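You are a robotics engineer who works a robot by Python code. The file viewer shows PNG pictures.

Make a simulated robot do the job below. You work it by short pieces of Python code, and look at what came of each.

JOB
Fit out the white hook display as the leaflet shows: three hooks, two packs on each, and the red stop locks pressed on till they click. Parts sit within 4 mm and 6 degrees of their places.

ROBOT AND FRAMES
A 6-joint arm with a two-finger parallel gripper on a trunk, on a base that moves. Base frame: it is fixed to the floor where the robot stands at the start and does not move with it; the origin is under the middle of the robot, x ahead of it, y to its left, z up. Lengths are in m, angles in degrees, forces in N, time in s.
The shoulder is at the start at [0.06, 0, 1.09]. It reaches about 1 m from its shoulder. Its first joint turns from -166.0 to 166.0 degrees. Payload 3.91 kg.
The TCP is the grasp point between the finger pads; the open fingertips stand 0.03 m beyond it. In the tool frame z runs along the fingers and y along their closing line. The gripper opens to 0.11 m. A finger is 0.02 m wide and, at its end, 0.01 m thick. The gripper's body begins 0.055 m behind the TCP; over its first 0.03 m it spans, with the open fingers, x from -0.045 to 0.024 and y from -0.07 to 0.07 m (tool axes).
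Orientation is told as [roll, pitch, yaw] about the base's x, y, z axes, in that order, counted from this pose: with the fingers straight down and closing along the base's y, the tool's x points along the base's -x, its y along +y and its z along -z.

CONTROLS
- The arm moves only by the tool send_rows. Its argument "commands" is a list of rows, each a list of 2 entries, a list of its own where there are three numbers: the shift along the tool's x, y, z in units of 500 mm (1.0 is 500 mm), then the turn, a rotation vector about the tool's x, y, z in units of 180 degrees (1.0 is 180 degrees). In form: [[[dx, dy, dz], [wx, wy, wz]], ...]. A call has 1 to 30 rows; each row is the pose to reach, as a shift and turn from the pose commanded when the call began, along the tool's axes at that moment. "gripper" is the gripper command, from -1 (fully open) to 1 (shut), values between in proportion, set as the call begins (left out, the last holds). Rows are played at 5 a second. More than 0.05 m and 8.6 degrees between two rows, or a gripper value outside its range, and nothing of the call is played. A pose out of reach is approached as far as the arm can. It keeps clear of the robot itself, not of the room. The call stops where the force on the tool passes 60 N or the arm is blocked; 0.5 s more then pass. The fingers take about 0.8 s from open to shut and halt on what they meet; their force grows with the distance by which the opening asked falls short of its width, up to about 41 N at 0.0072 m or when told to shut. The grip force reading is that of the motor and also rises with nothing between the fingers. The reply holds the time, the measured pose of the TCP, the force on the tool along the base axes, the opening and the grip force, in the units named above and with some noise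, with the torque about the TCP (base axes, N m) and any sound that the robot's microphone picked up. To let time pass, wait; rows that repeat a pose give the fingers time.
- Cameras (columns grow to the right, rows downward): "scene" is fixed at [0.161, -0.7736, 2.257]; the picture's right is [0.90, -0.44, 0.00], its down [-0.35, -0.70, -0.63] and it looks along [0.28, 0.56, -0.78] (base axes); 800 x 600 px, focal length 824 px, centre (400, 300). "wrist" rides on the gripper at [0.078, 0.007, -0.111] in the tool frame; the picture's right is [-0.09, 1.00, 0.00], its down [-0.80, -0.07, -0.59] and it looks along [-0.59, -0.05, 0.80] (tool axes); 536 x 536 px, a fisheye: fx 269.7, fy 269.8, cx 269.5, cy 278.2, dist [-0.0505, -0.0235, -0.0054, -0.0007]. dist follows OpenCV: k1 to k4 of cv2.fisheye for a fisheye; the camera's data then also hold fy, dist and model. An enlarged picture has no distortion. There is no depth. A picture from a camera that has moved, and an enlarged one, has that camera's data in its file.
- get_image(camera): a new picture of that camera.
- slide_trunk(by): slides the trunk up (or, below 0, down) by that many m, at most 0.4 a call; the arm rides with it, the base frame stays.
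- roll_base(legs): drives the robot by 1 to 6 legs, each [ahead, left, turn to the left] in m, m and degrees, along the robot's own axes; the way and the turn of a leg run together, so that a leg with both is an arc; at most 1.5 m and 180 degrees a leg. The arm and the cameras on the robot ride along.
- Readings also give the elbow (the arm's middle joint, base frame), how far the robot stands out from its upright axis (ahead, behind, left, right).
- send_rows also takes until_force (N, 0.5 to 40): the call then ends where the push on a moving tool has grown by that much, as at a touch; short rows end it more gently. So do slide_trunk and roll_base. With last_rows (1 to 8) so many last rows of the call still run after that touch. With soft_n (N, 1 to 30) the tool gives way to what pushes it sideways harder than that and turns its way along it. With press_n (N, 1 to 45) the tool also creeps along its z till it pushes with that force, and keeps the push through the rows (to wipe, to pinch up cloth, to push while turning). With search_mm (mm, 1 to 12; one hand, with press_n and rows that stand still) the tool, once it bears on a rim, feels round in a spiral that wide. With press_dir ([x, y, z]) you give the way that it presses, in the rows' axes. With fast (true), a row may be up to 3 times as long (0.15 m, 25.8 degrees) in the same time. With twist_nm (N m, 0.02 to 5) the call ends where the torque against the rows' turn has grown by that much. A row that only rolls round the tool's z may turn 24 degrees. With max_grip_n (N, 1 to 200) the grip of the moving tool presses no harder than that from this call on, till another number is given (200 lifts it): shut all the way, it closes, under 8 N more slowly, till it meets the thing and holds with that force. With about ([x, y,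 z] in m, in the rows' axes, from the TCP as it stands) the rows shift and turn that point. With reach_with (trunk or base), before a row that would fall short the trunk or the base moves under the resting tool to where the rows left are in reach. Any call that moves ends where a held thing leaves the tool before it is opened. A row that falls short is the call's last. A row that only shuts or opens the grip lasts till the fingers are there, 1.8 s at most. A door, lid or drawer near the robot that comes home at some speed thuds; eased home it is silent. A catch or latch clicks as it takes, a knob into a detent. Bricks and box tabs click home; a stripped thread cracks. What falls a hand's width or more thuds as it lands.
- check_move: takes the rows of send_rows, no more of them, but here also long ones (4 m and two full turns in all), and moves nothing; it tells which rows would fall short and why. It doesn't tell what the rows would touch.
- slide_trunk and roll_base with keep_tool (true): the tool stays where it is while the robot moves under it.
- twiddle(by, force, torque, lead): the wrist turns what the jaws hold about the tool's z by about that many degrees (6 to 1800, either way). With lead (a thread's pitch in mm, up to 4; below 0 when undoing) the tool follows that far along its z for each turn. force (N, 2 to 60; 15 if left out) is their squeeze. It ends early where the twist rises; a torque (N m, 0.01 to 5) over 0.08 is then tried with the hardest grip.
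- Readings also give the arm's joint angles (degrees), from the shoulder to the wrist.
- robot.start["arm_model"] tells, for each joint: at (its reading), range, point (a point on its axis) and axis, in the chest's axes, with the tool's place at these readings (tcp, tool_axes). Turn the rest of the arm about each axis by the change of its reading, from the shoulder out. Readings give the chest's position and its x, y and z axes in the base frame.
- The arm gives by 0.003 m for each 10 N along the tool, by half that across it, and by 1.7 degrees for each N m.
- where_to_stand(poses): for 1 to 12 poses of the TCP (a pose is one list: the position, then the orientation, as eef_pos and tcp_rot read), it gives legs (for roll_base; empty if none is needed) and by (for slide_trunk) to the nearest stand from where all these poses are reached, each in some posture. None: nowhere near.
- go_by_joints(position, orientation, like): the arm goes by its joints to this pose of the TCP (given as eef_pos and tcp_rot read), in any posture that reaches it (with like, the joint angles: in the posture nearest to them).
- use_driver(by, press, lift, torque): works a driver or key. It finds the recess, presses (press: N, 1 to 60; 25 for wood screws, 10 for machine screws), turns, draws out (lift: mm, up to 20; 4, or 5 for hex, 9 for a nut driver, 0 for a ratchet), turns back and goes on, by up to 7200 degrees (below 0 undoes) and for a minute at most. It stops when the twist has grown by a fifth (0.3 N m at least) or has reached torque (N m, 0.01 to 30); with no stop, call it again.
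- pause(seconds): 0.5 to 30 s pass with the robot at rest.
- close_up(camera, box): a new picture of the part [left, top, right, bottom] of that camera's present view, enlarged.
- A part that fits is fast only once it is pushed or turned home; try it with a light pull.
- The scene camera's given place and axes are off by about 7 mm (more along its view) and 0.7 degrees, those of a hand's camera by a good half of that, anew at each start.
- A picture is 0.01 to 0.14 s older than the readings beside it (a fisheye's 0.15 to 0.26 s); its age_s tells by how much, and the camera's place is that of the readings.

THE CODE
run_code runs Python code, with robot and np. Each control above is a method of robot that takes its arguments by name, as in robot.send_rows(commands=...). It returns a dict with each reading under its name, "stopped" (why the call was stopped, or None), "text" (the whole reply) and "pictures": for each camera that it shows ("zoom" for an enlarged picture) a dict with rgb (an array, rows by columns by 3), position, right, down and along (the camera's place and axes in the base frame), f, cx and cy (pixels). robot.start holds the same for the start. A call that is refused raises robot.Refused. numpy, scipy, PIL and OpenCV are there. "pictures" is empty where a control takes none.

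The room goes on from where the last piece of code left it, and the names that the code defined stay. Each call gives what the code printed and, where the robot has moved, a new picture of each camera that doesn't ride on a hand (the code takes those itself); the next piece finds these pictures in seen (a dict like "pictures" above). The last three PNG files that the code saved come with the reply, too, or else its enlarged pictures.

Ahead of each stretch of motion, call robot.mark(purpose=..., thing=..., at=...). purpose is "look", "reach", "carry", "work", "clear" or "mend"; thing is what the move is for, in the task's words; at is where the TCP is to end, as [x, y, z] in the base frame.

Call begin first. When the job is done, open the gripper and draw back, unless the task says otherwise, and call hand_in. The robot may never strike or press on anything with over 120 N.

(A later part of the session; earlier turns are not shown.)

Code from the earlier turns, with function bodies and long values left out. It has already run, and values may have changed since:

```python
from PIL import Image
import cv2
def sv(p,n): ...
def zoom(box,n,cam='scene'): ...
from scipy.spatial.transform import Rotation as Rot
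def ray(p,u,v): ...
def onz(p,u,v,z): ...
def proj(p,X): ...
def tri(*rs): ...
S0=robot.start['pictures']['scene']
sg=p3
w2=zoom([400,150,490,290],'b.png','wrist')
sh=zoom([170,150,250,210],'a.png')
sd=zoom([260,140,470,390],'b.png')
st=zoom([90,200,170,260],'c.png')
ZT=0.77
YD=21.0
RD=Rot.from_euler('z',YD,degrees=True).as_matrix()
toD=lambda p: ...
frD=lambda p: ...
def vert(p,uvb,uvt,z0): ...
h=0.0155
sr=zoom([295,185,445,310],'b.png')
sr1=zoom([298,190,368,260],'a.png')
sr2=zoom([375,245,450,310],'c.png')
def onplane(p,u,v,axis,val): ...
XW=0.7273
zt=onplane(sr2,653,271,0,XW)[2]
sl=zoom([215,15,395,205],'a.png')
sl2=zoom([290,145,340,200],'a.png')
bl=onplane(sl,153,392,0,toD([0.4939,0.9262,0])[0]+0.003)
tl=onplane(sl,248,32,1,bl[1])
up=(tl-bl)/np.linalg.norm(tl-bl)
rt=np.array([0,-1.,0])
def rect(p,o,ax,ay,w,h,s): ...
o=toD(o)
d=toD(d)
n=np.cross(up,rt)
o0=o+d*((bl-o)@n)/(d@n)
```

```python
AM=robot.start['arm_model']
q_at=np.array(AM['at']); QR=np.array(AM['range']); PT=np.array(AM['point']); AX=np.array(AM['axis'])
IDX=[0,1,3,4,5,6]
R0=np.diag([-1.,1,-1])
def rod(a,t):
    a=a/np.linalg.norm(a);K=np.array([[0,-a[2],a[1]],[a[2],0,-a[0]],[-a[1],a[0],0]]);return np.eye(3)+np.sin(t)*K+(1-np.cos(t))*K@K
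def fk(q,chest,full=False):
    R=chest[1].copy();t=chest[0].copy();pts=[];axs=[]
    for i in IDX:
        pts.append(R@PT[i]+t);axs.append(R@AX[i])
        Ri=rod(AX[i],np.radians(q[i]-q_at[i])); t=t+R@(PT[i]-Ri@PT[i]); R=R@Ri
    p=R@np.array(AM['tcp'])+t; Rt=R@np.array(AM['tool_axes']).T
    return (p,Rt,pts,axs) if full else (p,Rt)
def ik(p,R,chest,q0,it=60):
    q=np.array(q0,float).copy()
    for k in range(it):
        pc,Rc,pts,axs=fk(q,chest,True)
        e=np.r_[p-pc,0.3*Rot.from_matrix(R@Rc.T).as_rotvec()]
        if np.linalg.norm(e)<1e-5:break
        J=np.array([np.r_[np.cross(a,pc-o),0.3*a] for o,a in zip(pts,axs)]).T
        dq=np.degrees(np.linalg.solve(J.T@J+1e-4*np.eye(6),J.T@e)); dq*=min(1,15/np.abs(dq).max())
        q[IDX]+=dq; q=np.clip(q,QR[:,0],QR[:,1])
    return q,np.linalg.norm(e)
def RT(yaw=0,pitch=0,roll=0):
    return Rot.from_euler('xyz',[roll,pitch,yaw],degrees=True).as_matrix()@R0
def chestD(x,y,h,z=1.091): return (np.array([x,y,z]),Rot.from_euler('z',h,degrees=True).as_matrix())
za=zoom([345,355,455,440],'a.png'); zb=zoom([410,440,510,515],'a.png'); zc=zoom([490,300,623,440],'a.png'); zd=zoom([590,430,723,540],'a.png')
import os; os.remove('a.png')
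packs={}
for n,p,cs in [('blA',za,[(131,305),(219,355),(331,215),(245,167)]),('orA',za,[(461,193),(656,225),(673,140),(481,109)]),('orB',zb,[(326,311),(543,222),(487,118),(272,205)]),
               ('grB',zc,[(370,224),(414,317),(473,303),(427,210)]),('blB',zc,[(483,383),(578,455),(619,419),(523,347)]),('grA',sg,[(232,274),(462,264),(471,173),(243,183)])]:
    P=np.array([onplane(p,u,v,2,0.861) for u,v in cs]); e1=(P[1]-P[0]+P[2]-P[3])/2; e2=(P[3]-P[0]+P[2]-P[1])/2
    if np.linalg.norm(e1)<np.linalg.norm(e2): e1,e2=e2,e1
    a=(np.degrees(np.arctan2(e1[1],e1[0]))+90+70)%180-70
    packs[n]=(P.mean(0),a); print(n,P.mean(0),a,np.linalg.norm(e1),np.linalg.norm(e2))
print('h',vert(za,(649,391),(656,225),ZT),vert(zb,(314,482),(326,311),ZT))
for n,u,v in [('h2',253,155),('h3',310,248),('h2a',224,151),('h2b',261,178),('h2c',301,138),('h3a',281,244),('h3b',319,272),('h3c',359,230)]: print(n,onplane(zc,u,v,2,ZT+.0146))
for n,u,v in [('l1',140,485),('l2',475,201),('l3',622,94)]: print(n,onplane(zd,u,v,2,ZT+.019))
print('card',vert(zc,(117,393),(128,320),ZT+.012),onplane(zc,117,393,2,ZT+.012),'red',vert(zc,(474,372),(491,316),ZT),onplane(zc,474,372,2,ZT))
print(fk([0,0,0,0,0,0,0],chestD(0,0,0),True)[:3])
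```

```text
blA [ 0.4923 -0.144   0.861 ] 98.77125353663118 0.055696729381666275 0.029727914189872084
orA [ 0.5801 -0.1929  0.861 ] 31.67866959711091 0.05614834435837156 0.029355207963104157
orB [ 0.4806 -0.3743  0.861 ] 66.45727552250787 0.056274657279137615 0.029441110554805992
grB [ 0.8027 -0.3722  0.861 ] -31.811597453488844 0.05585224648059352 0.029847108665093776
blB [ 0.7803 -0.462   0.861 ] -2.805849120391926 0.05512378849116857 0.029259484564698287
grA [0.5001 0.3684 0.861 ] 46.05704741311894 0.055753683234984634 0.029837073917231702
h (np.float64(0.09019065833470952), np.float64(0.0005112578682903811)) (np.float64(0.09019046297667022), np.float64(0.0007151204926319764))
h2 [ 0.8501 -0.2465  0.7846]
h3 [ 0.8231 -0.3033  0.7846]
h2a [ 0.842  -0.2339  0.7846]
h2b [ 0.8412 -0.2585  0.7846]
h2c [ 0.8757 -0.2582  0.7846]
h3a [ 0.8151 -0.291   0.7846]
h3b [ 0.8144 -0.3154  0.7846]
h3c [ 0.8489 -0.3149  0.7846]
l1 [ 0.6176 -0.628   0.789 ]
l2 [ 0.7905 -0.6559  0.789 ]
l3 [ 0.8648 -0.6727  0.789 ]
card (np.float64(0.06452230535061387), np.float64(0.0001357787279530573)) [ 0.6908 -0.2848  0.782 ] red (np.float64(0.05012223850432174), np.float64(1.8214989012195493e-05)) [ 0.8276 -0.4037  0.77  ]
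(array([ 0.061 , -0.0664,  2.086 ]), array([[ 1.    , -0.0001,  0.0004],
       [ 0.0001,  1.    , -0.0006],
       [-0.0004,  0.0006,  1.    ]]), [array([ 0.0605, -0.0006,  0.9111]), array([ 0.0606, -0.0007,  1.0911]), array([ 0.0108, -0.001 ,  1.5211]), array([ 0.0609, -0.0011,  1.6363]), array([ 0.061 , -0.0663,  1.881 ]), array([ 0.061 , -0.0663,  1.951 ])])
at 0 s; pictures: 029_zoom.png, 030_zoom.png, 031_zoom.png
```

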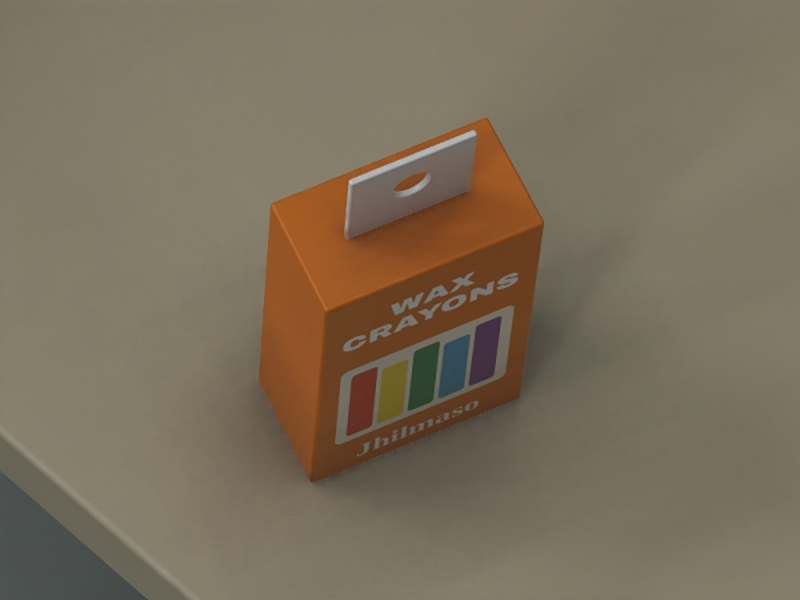

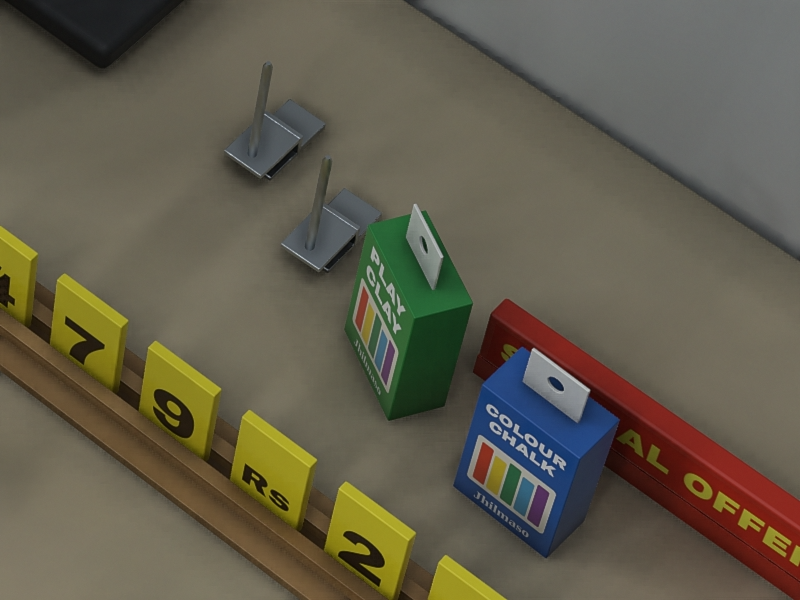

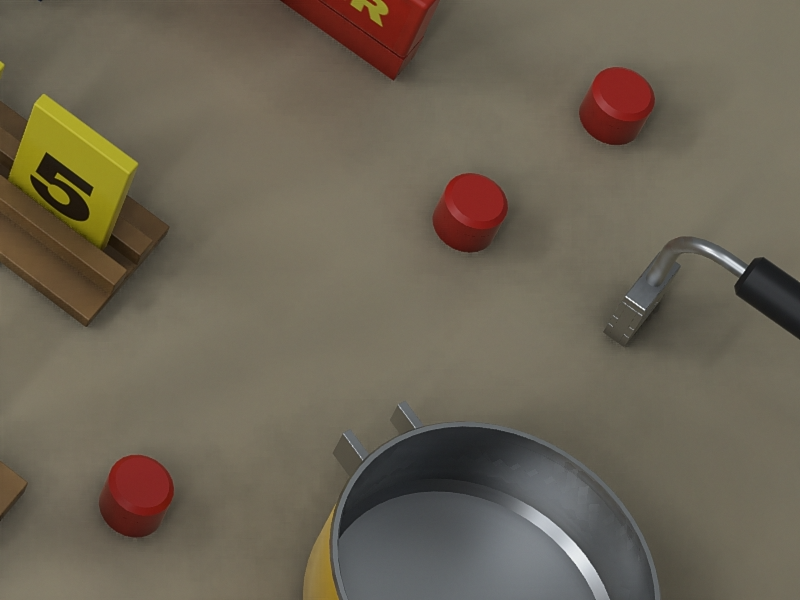

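```python
YH=[0.168,0.0715,-0.0248]
tests={}
tests['h2']=([0.85,-0.2465,0.84],RT());tests['h2up']=([0.85,-0.2465,0.93],RT());tests['h3']=([0.823,-0.303,0.84],RT())
for i in (0,2):
    tests['mount%d'%i]=([0.605,YH[i],0.962],RT(0,-90)); tests['lockpre%d'%i]=([0.52,YH[i],0.962],RT(0,-90)); tests['hang%d'%i]=([0.56,YH[i],0.94],RT(0,-45))
for n,(c,a) in packs.items(): tests[n]=([c[0],c[1],0.855],RT(a,-45))
tests['l1']=([0.6176,-0.628,0.803],RT());tests['l2']=([0.79,-0.656,0.803],RT());tests['l3']=([0.865,-0.673,0.803],RT())
def sols(p,R,ch):
    out=[]
    az=np.degrees(np.arctan2(*((ch[1].T@(np.array(p)-R[:,2]*0.205-ch[0])-[0.06,0,0])[[1,0]])))
    for j5,j6,j7 in [(0,50,0),(0,-50,0),(110,60,-90),(-110,60,90),(90,-60,-60),(-90,-60,60),(110,60,90),(-110,60,-90)]:
        q,e=ik(np.array(p),R,ch,[-az,30,0,100,j5,j6,j7],100)
        if e<1e-3 and not any(np.abs(q-o).max()<3 for o in out): out.append(q)
    return out
for ch in [chestD(0.12,-0.33,-21,1.05)]:
    for n,(p,R) in tests.items(): print(n,[np.round(q[IDX]).astype(int).tolist() for q in sols(p,R,ch)])
for ch in [chestD(0.08,0.15,-21),chestD(0.1,0.2,-21),chestD(0.1,0.12,0)]:
    print([np.round(q[IDX]).astype(int).tolist() for q in sols([0.671,0.655,0.84],RT(),ch)])
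z1=zoom([0,330,330,600],'a.png'); z2=zoom([0,80,130,260],'b.png'); z3=zoom([510,420,800,600],'c.png')
print(toD(onz(S0,196,404,0)),toD(onz(S0,240,547,0.88)),toD(onz(S0,197,422,0.88)))
for i in range(4):
    r=robot.get_image(camera='wrist'); print(r.keys(),r['pictures']['wrist']['position'],r['pictures']['wrist']['along'])
```

```text
h2 [[-35, 68, 49, 0, 63, 14]]
h2up [[-35, 62, 47, 0, 71, 14]]
h3 [[-31, 65, 58, 0, 58, 10]]
mount0 [[-85, 67, 83, -113, 77, 152], [-89, 64, 66, 76, -74, -47]]
lockpre0 [[-94, 65, 89, -105, 83, 155], [-97, 62, 71, 80, -80, -45]]
hang0 [[-89, 54, 83, -66, 46, 118], [-83, 52, 67, 126, -50, -86]]
mount2 [[-81, 56, 97, 63, -77, -24]]
lockpre2 [[-91, 55, 103, 72, -83, -21]]
hang2 [[-73, 41, 115, -101, 35, 145], [-72, 38, 96, 109, -35, -72]]
blA [[-35, 48, 106, 71, 48, -145], [-31, 51, 125, -92, -45, 6]]
orA [[-50, 50, 124, -2, -40, 0], [-27, 49, 118, 147, 34, -170]]
orB [[7, 48, 114, 69, 49, -156], [12, 51, 133, -96, -44, -6]]
grB [[-24, 58, 96, -117, 27, 146], [-26, 56, 79, 104, -26, -78]]
blB [[-16, 56, 95, -5, -15, 3], [-6, 54, 85, 110, 9, -120]]
grA [[-92, 70, 64, -79, 18, 97], [-87, 69, 50, 141, -22, -129]]
l1 [[4, 57, 85, 0, 38, -25]]
l2 [[0, 72, 48, 0, 60, -21]]
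l3 [[-1, 83, 21, 0, 75, -20]]
[[-71, 82, 25, 0, 73, 50]]
[[-69, 75, 43, 0, 63, 48]]
[[-51, 80, 30, 0, 70, 51]]
[0.4515 0.6388 0.    ] [ 0.0963 -0.198   0.88  ] [0.202  0.0525 0.88  ]
dict_keys(['stopped', 'text', 'taken', 'pictures']) [-0.0082  0.3348  1.3852] [ 0.5916 -0.055  -0.8043]
dict_keys(['stopped', 'text', 'taken', 'pictures']) [-0.0082  0.3348  1.3852] [ 0.5916 -0.055  -0.8043]
dict_keys(['stopped', 'text', 'taken', 'pictures']) [-0.0082  0.3348  1.3852] [ 0.5916 -0.055  -0.8043]
dict_keys(['stopped', 'text', 'taken', 'pictures']) [-0.0082  0.3348  1.3852] [ 0.5916 -0.055  -0.8043]
at 0 s; pictures: a.png, b.png, c.png
```

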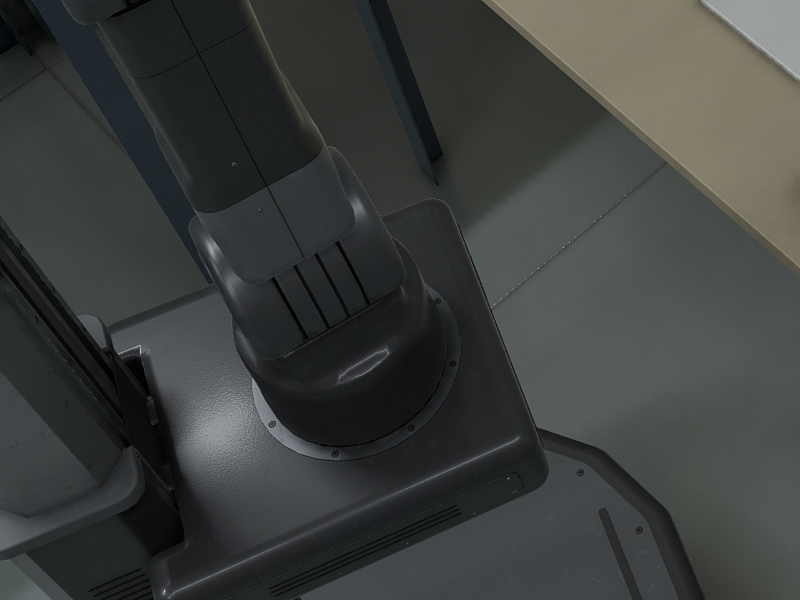

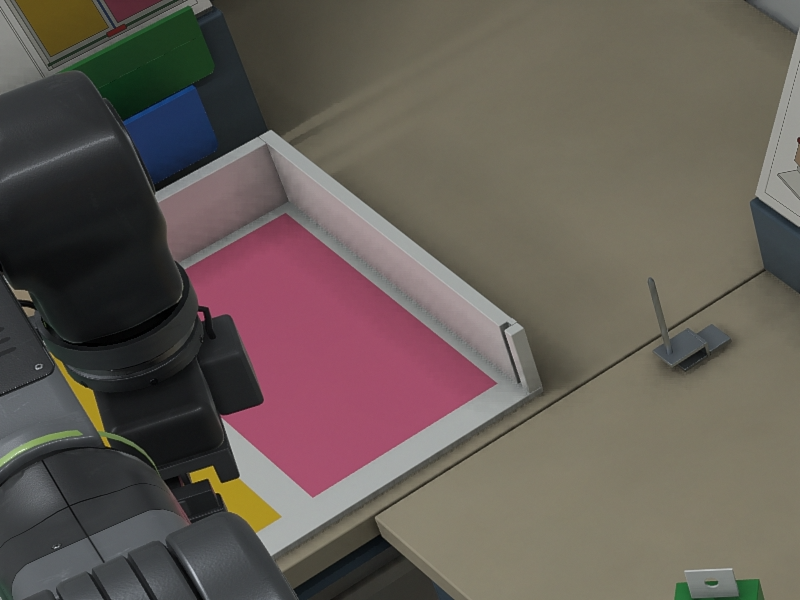

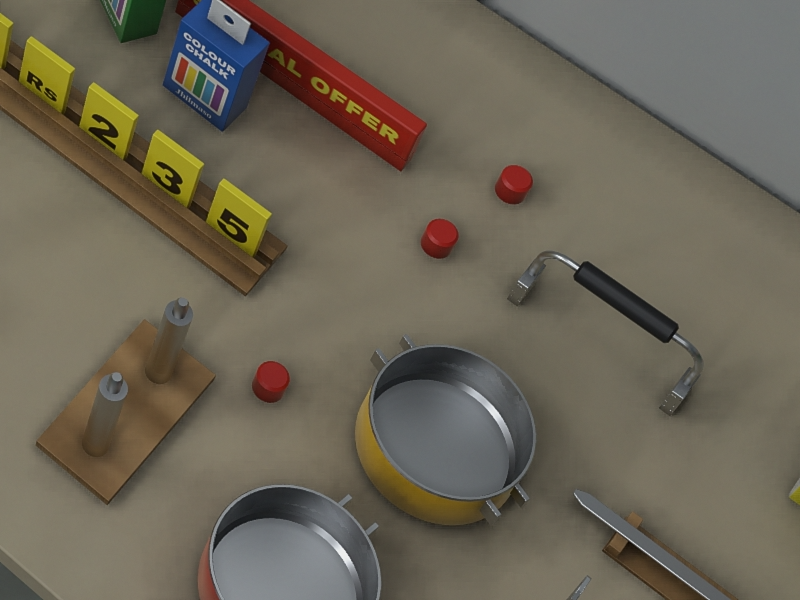

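```python
import time
def cu(cam,box): return robot.close_up(camera=cam,box=[float(b) for b in box])['pictures']['zoom']
t=time.time()
f0L=cu('wrist',[110,225,210,325]); f0R=cu('wrist',[350,205,450,305]); print(time.time()-t)
Image.fromarray(np.hstack([f0L['rgb'],f0R['rgb']]).astype(np.uint8)).save('a.png')
a=cu('wrist',[20,200,180,400]); b=cu('wrist',[60,50,300,290])
Image.fromarray(np.hstack([a['rgb'],b['rgb']]).astype(np.uint8)).save('b.png')
W0=robot.start['pictures']['wrist']
im=np.asarray(W0['rgb']).astype(np.uint8).copy(); im=cv2.resize(im,None,fx=2,fy=2,interpolation=cv2.INTER_CUBIC)
for t in np.arange(0,360,10):
    u=proj(W0,frD([0.135+0.28*np.cos(np.radians(t)),-0.35+0.28*np.sin(np.radians(t)),0])); cv2.circle(im,tuple(int(x) for x in u*2),2,(255,255,0),-1)
Image.fromarray(im).save('c.png')
```

```text
1.7695128917694092
at 0 s; pictures: a.png, b.png, c.png
```

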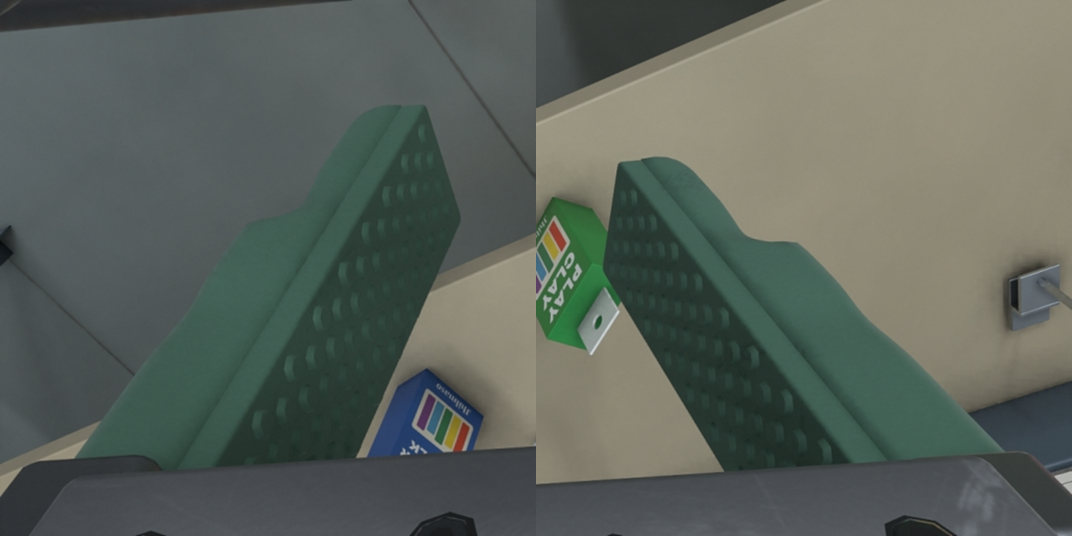

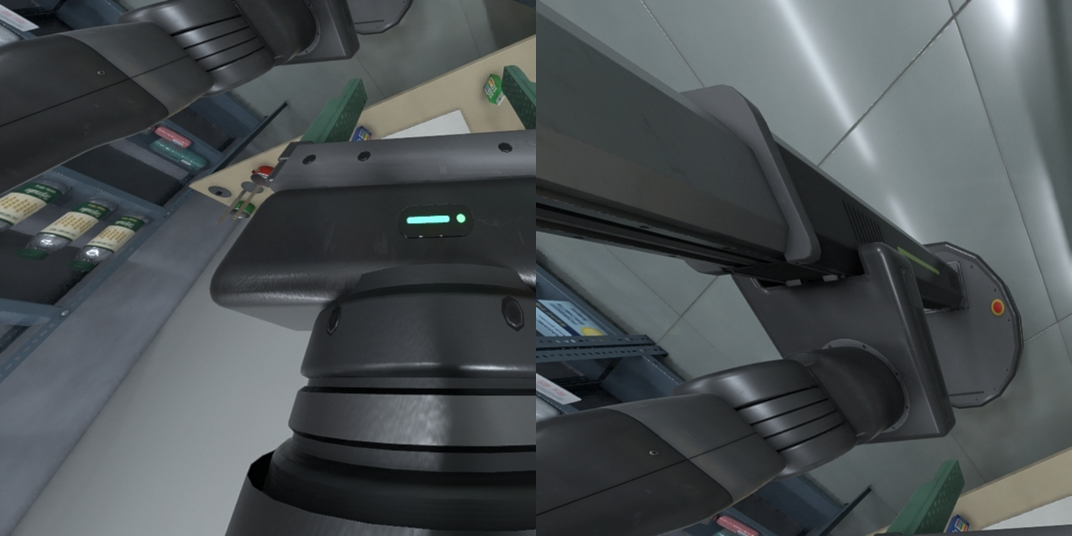

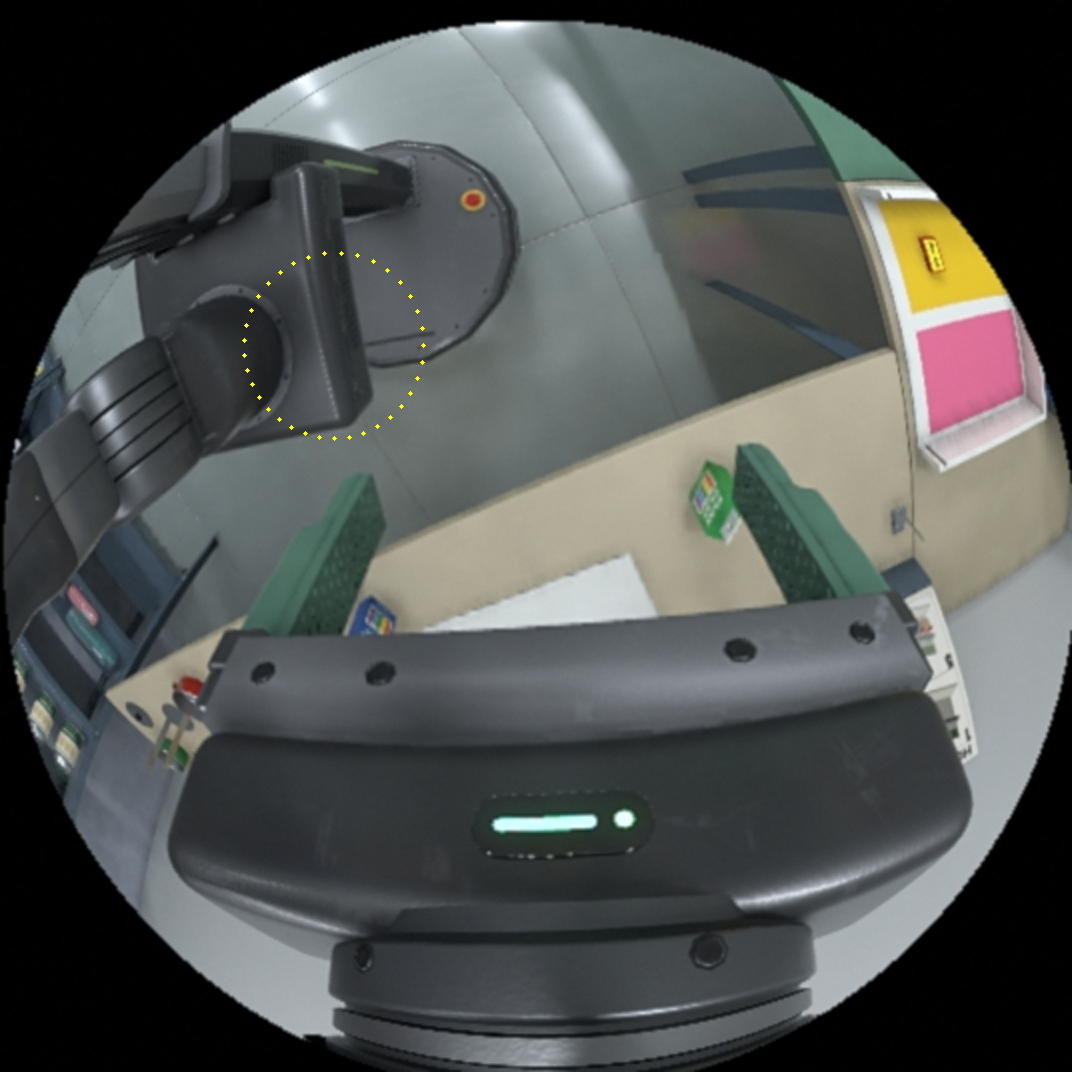

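```python
from scipy.spatial.transform import Slerp
def camR(p): 
    M=np.array([p['right'],p['down'],p['along']],float).T; U,_,V=np.linalg.svd(M); return U@V
RM=R0.T@camR(W0); TM=R0.T@(np.array(W0['position'])-np.array(robot.start['eef_pos']))
print(TM)
P0=np.array(robot.start['eef_pos'])
for p,y,obs in [(f0L,-0.055,[(427,106),(461,219)]),(f0R,0.055,[(83,162),(68,268)])]:
    print([proj(p,P0+R0@np.array([x,y,0.03])) for x in (0.01,-0.01)],obs)
LAST=robot.start; LOG=[robot.start]
def poseD(r=None):
    r=r or LAST
    return toD(r['eef_pos']),RD.T@Rot.from_euler('xyz',r['tcp_rot'],degrees=True).as_matrix()@R0
def chestNow(r=None):
    r=r or LAST
    return toD(r['chest position']),RD.T@np.array(r['chest axes']).T
def rep(r,tgtR=None):
    global LAST
    LAST=r; LOG.append(r); p,R=poseD(r)
    e=Rot.from_matrix(R@R0).as_euler('yxz',degrees=True)
    print('t',r['time'],'posD',p,'pitch/roll/yaw',np.round(e,2),'F',np.round(toD(r['ft_force']),1),'T',np.round(toD(r['ft_torque']),2),'open',r['opening'],r['finger_force'],'q',r['joint angles'],'stopped',r['stopped'])
    known=('time','eef_pos','tcp_rot','ft_force','ft_torque','opening','finger_force','joint angles','elbow','trunk travel','robot x','stands out','chest')
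    ex=[l for l in r['text'].split('\n') if l.strip() and not l.startswith(known)]
    if ex: print('  >>',ex)
    return r
def path(wps,start=None,step=0.04,astep=7.5,blend=0.04,ease=True,nmin=2):
    p0,Rs=start or poseD()
    P=[p0]+[np.array(w[0],float) for w in wps]; RR=[Rs]+[w[1] for w in wps]
    L=[max(np.linalg.norm(P[i+1]-P[i])/step,np.degrees(Rot.from_matrix(RR[i].T@RR[i+1]).magnitude())/astep,1e-3) for i in range(len(wps))]
    S=np.r_[0,np.cumsum(L)]; sl=Slerp(S,Rot.from_matrix(np.array(RR))); P=np.array(P)
    def at(s):
        w=min(blend/step,s,S[-1]-s); ss=np.clip(s+w*np.linspace(-1,1,9),0,S[-1])
        return np.array([np.interp(ss,S,P[:,k]).mean() for k in range(3)]),sl(ss).mean().as_matrix()
    n=nmin
    while True:
        v=np.minimum(1,np.minimum((np.arange(n)+1)/2.5,(n-np.arange(n))/3.0)) if ease else np.ones(n)
        if v.sum()>=S[-1]: break
        n+=1
    return [at(min(s,S[-1])) for s in np.cumsum(v)/v.sum()*S[-1]]
def rows(poses,start=None):
    p0,Rs=start or poseD()
    return [[(Rs.T@(p-p0)/0.5).tolist(),(Rot.from_matrix(Rs.T@R).as_rotvec()/np.pi).tolist()] for p,R in poses]
gv=lambda o: float(np.clip(1-2*o/0.11,-1,1))
def move(wps,opening=None,step=0.04,astep=7.5,blend=0.04,ease=True,start=None,nmin=2,**kw):
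    rs=rows(path(wps,start,step,astep,blend,ease,nmin),start)
    assert len(rs)<=30,len(rs)
    if opening is not None: kw['gripper']=gv(opening)
    return rep(robot.send_rows(commands=rs,**kw))
def mark(purpose,thing,atD): robot.mark(purpose=purpose,thing=thing,at=[float(x) for x in frD(atD)])
def drive(xy):
    x,y,h=LAST['robot x, y, heading']; d=frD([xy[0],xy[1],0])-[x,y,0]; d=Rot.from_euler('z',-h,degrees=True).apply(d)
    return rep(robot.roll_base(legs=[[float(d[0]),float(d[1]),0.0]]))
mark('reach','hook',[0.671,0.655,0.84])
r=drive([0.09,0.21]); print(r['text'])
```

```text
[ 0.0774  0.0061 -0.1113]
[array([399.3773, 101.4637]), array([438.219, 220.147])] [(427, 106), (461, 219)]
[array([ 53.1285, 163.1499]), array([ 37.9298, 274.2489])] [(83, 162), (68, 268)]
t 2.2 posD [0.2732 0.4936 1.2742] pitch/roll/yaw [ -0.1  -0.1 -21. ] F [ 0.1  0.6 -0.7] T [ 0.01 -0.03  0.05] open 0.1099 0.1 q [-99.7, 1.5, 0.0, 87.3, 0.0, 91.3, 99.7] stopped None
time: 2.2
eef_pos: [0.0782, 0.5587, 1.2742]
tcp_rot: [-0.1, -0.1, 0.0]
ft_force: [-0.1, 0.6, -0.7]
ft_torque: [0.02, -0.02, 0.05]
opening: 0.1099
finger_force: 0.1
joint angles: [-99.7, 1.5, 0.0, 87.3, 0.0, 91.3, 99.7]
elbow: [0.0766, 0.1915, 1.5215]
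trunk travel left (down, up): [-0.505, 0.035]
robot x, y, heading: [0.004, 0.2284, -0.2]
stands out: [0.28, 0.28, 0.399, 0.28]
chest position: [0.0087, 0.2299, 1.0901]
chest axes: [[1.0, 0.0, 0.0005], [0.0, 1.0, -0.0006], [-0.0005, 0.0006, 1.0]]
at 2 s; pictures: scene
```

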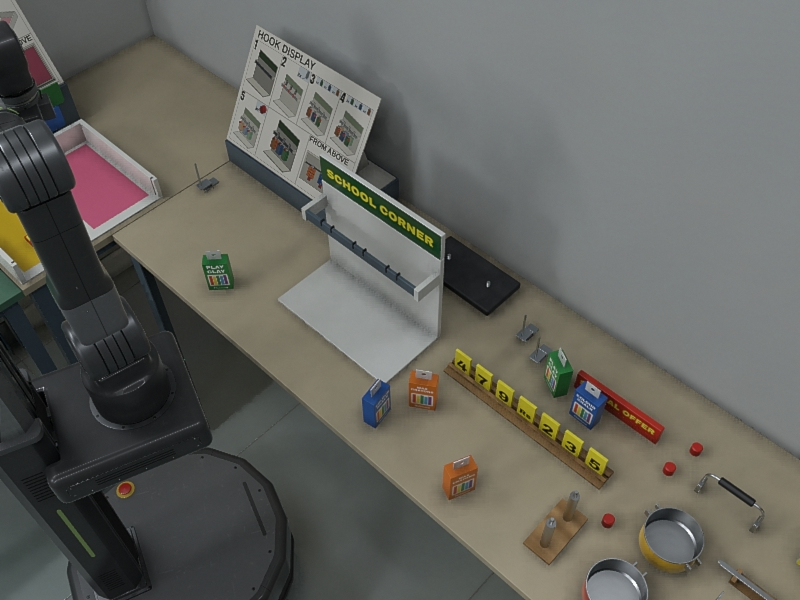

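```python
def wimg(): return robot.get_image(camera='wrist')['pictures']['wrist']
W1=wimg(); print(W1['position'],W1['position']-LAST['eef_pos'],W0['position']-P0, Rot.from_matrix(camR(W1)@RM.T@R0).as_euler('xyz',degrees=True))
def look(W,XD,half,cam='wrist'):
    u=proj(W,frD(XD)); w,h=(536,536) if cam=='wrist' else (800,600); hx=half*(w/h)
    u=[np.clip(u[0],hx,w-hx),np.clip(u[1],half,h-half)]
    return cu(cam,[u[0]-hx,u[1]-half,u[0]+hx,u[1]+half])
def svs(*ps):
    for p,n in zip(ps,'abc'): sv(p,n+'.png')
w1a=look(W1,[0.68,0.655,0.81],25); w1b=look(W1,[0.5,0.368,0.83],30)
svs(W1,w1a,w1b)
r=robot.check_move(commands=rows(path([([0.671,0.655,0.93],RT())]))); print(r)
```

```text
[0.0018 0.5656 1.3848] [-0.0764  0.0069  0.1106] [-0.0774  0.0061  0.1113] [ 0.0955 -0.1232 -0.0682]
{'stopped': None, 'text': 'every row is in reach', 'every row is in reach': '', 'pictures': {}}
at 2 s; pictures: scene, a.png, b.png, c.png
```

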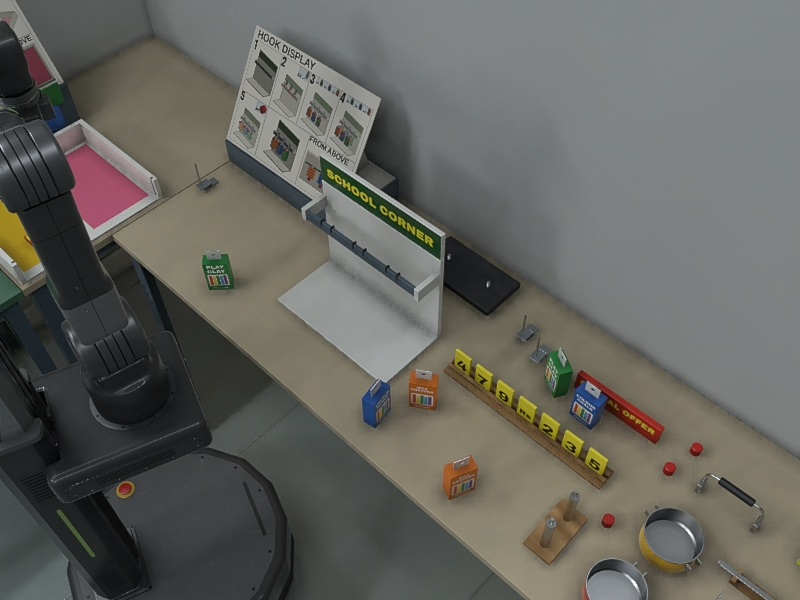

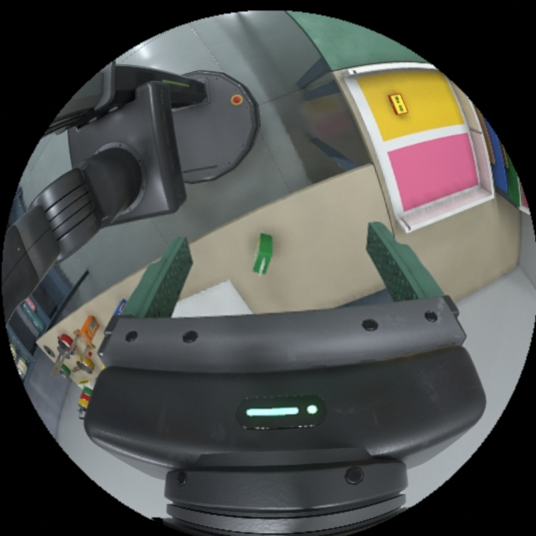

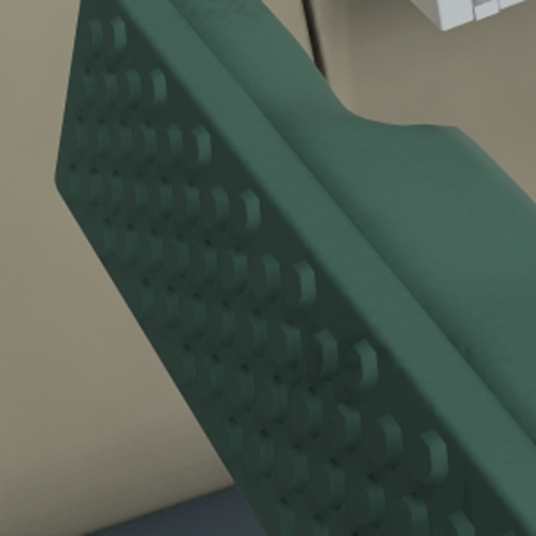

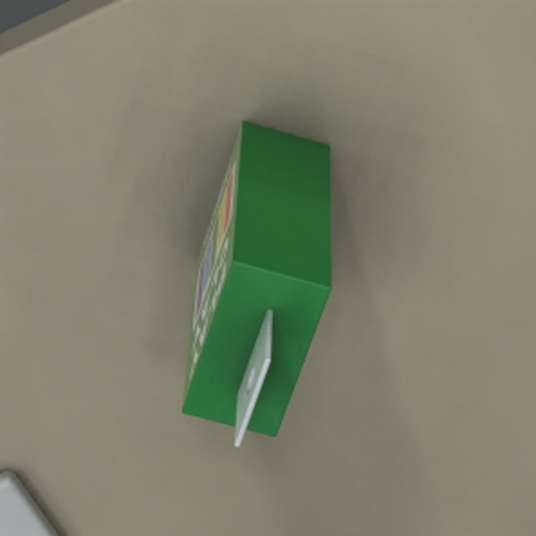

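```python
w1c=cu('wrist',[170,240,270,340]); w1d=cu('wrist',[330,140,430,240])
mark('reach','hook',[0.671,0.655,0.84])
r=move([([0.64,0.645,1.0],RT()),([0.671,0.655,0.92],RT())],opening=0.044)
W2=wimg(); R2=r
w2a=cu('wrist',[215,175,345,305]); w2b=look(W2,[0.69,0.655,0.785],32)
s2=look(S0,[0.671,0.655,0.85],50,'scene')
svs(W2,w2a,s2)
```

```text
t 6.5 posD [0.6728 0.654  0.9213] pitch/roll/yaw [-0.2  0.1 -0.3] F [ 0.8 -0.3  0.5] T [0.01 0.03 0.02] open 0.0445 0.1 q [-67.8, 67.1, 0.0, 44.0, 0.0, 68.6, 47.1] stopped None
  >> ["joints allow a turn about the tool's z of: [120.0, -220.0]"]
at 7 s; pictures: scene, a.png, b.png, c.png
```

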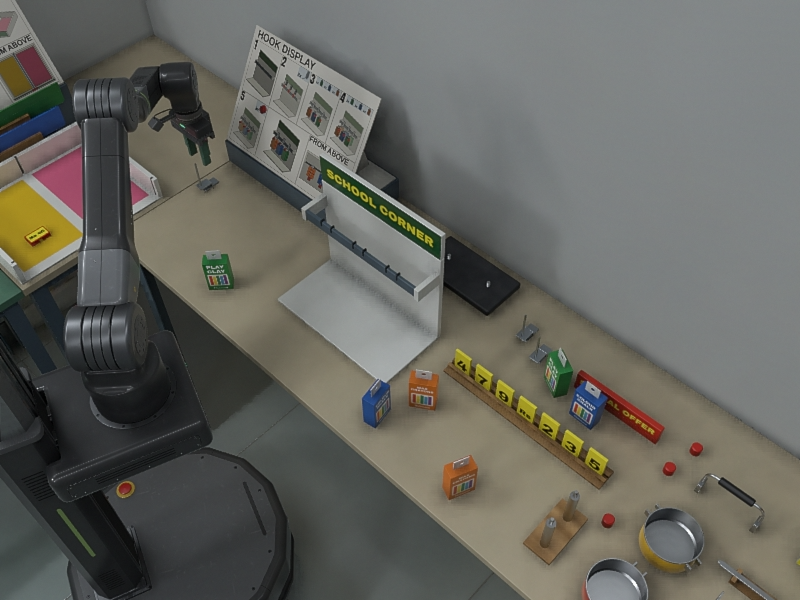

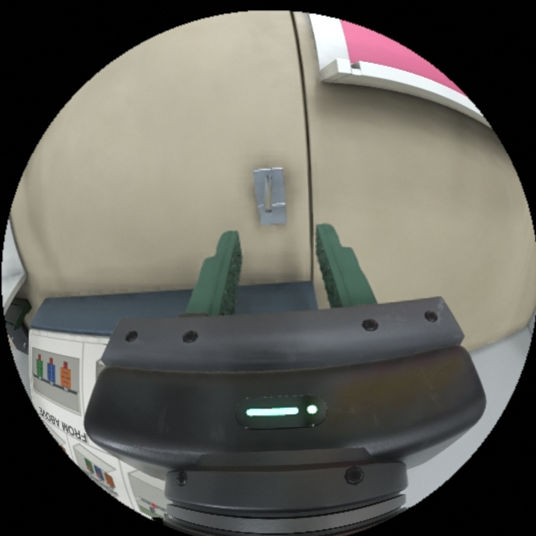

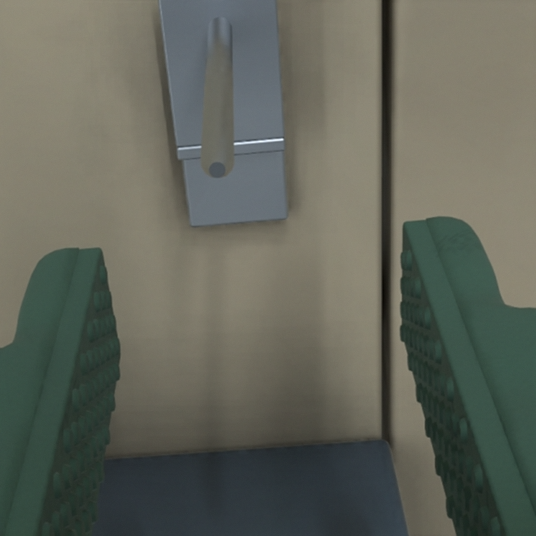

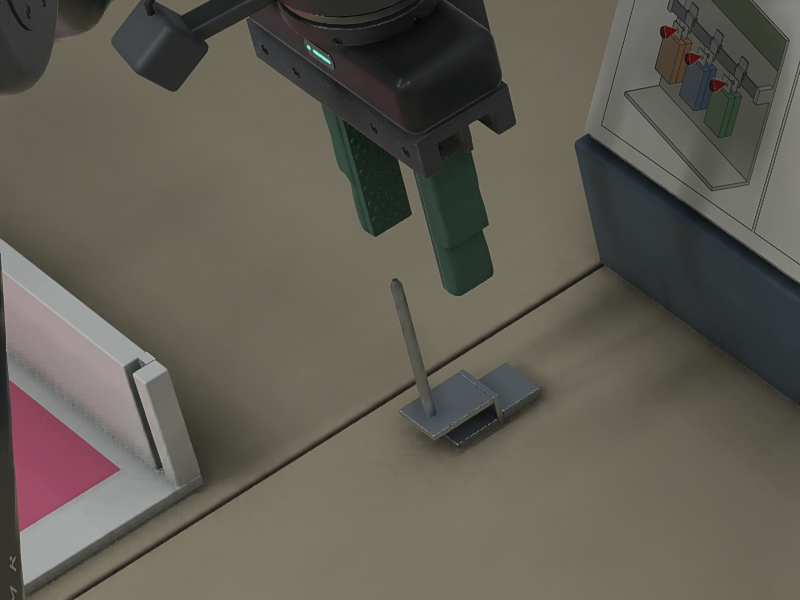

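```python
w2b=cu('wrist',[235,160,305,230]); w2c=cu('wrist',[22,345,92,420]); w2d=cu('wrist',[305,40,375,110])
svs(w2b,w2c,w2d)
```

```text
at 7 s; pictures: a.png, b.png, c.png
```

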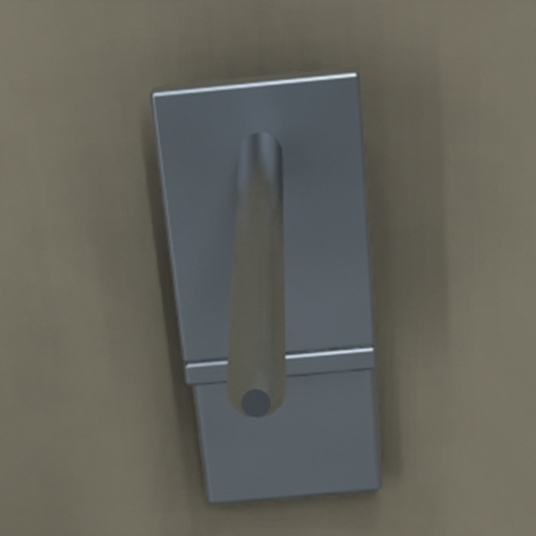

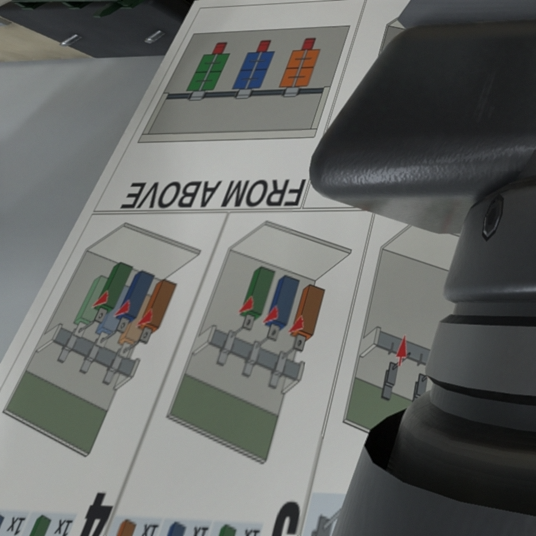

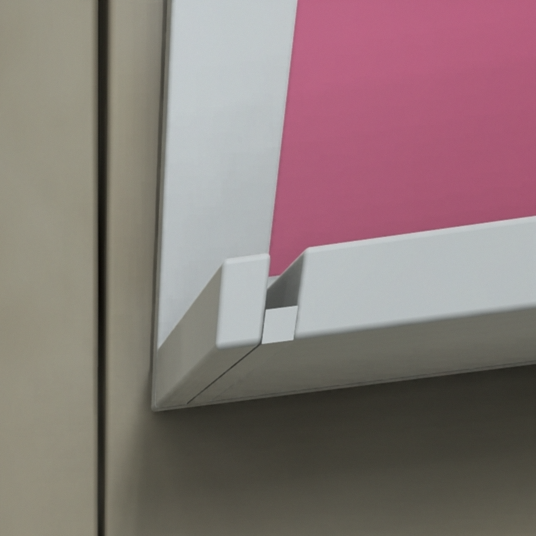

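```python
w2e=cu('wrist',[205,222,265,282]); w2f=cu('wrist',[295,215,355,275])
def svh(ps,n): Image.fromarray(np.hstack([np.asarray(p['rgb'] if isinstance(p,dict) else p) for p in ps]).astype(np.uint8)).save(n)
svh([w2e,w2f],'a.png'); svh([w1c,w1d],'b.png')
s2b=cu('scene',[170,125,250,195]); sv(s2b,'c.png')
```

```text
at 7 s; pictures: a.png, b.png, c.png
```

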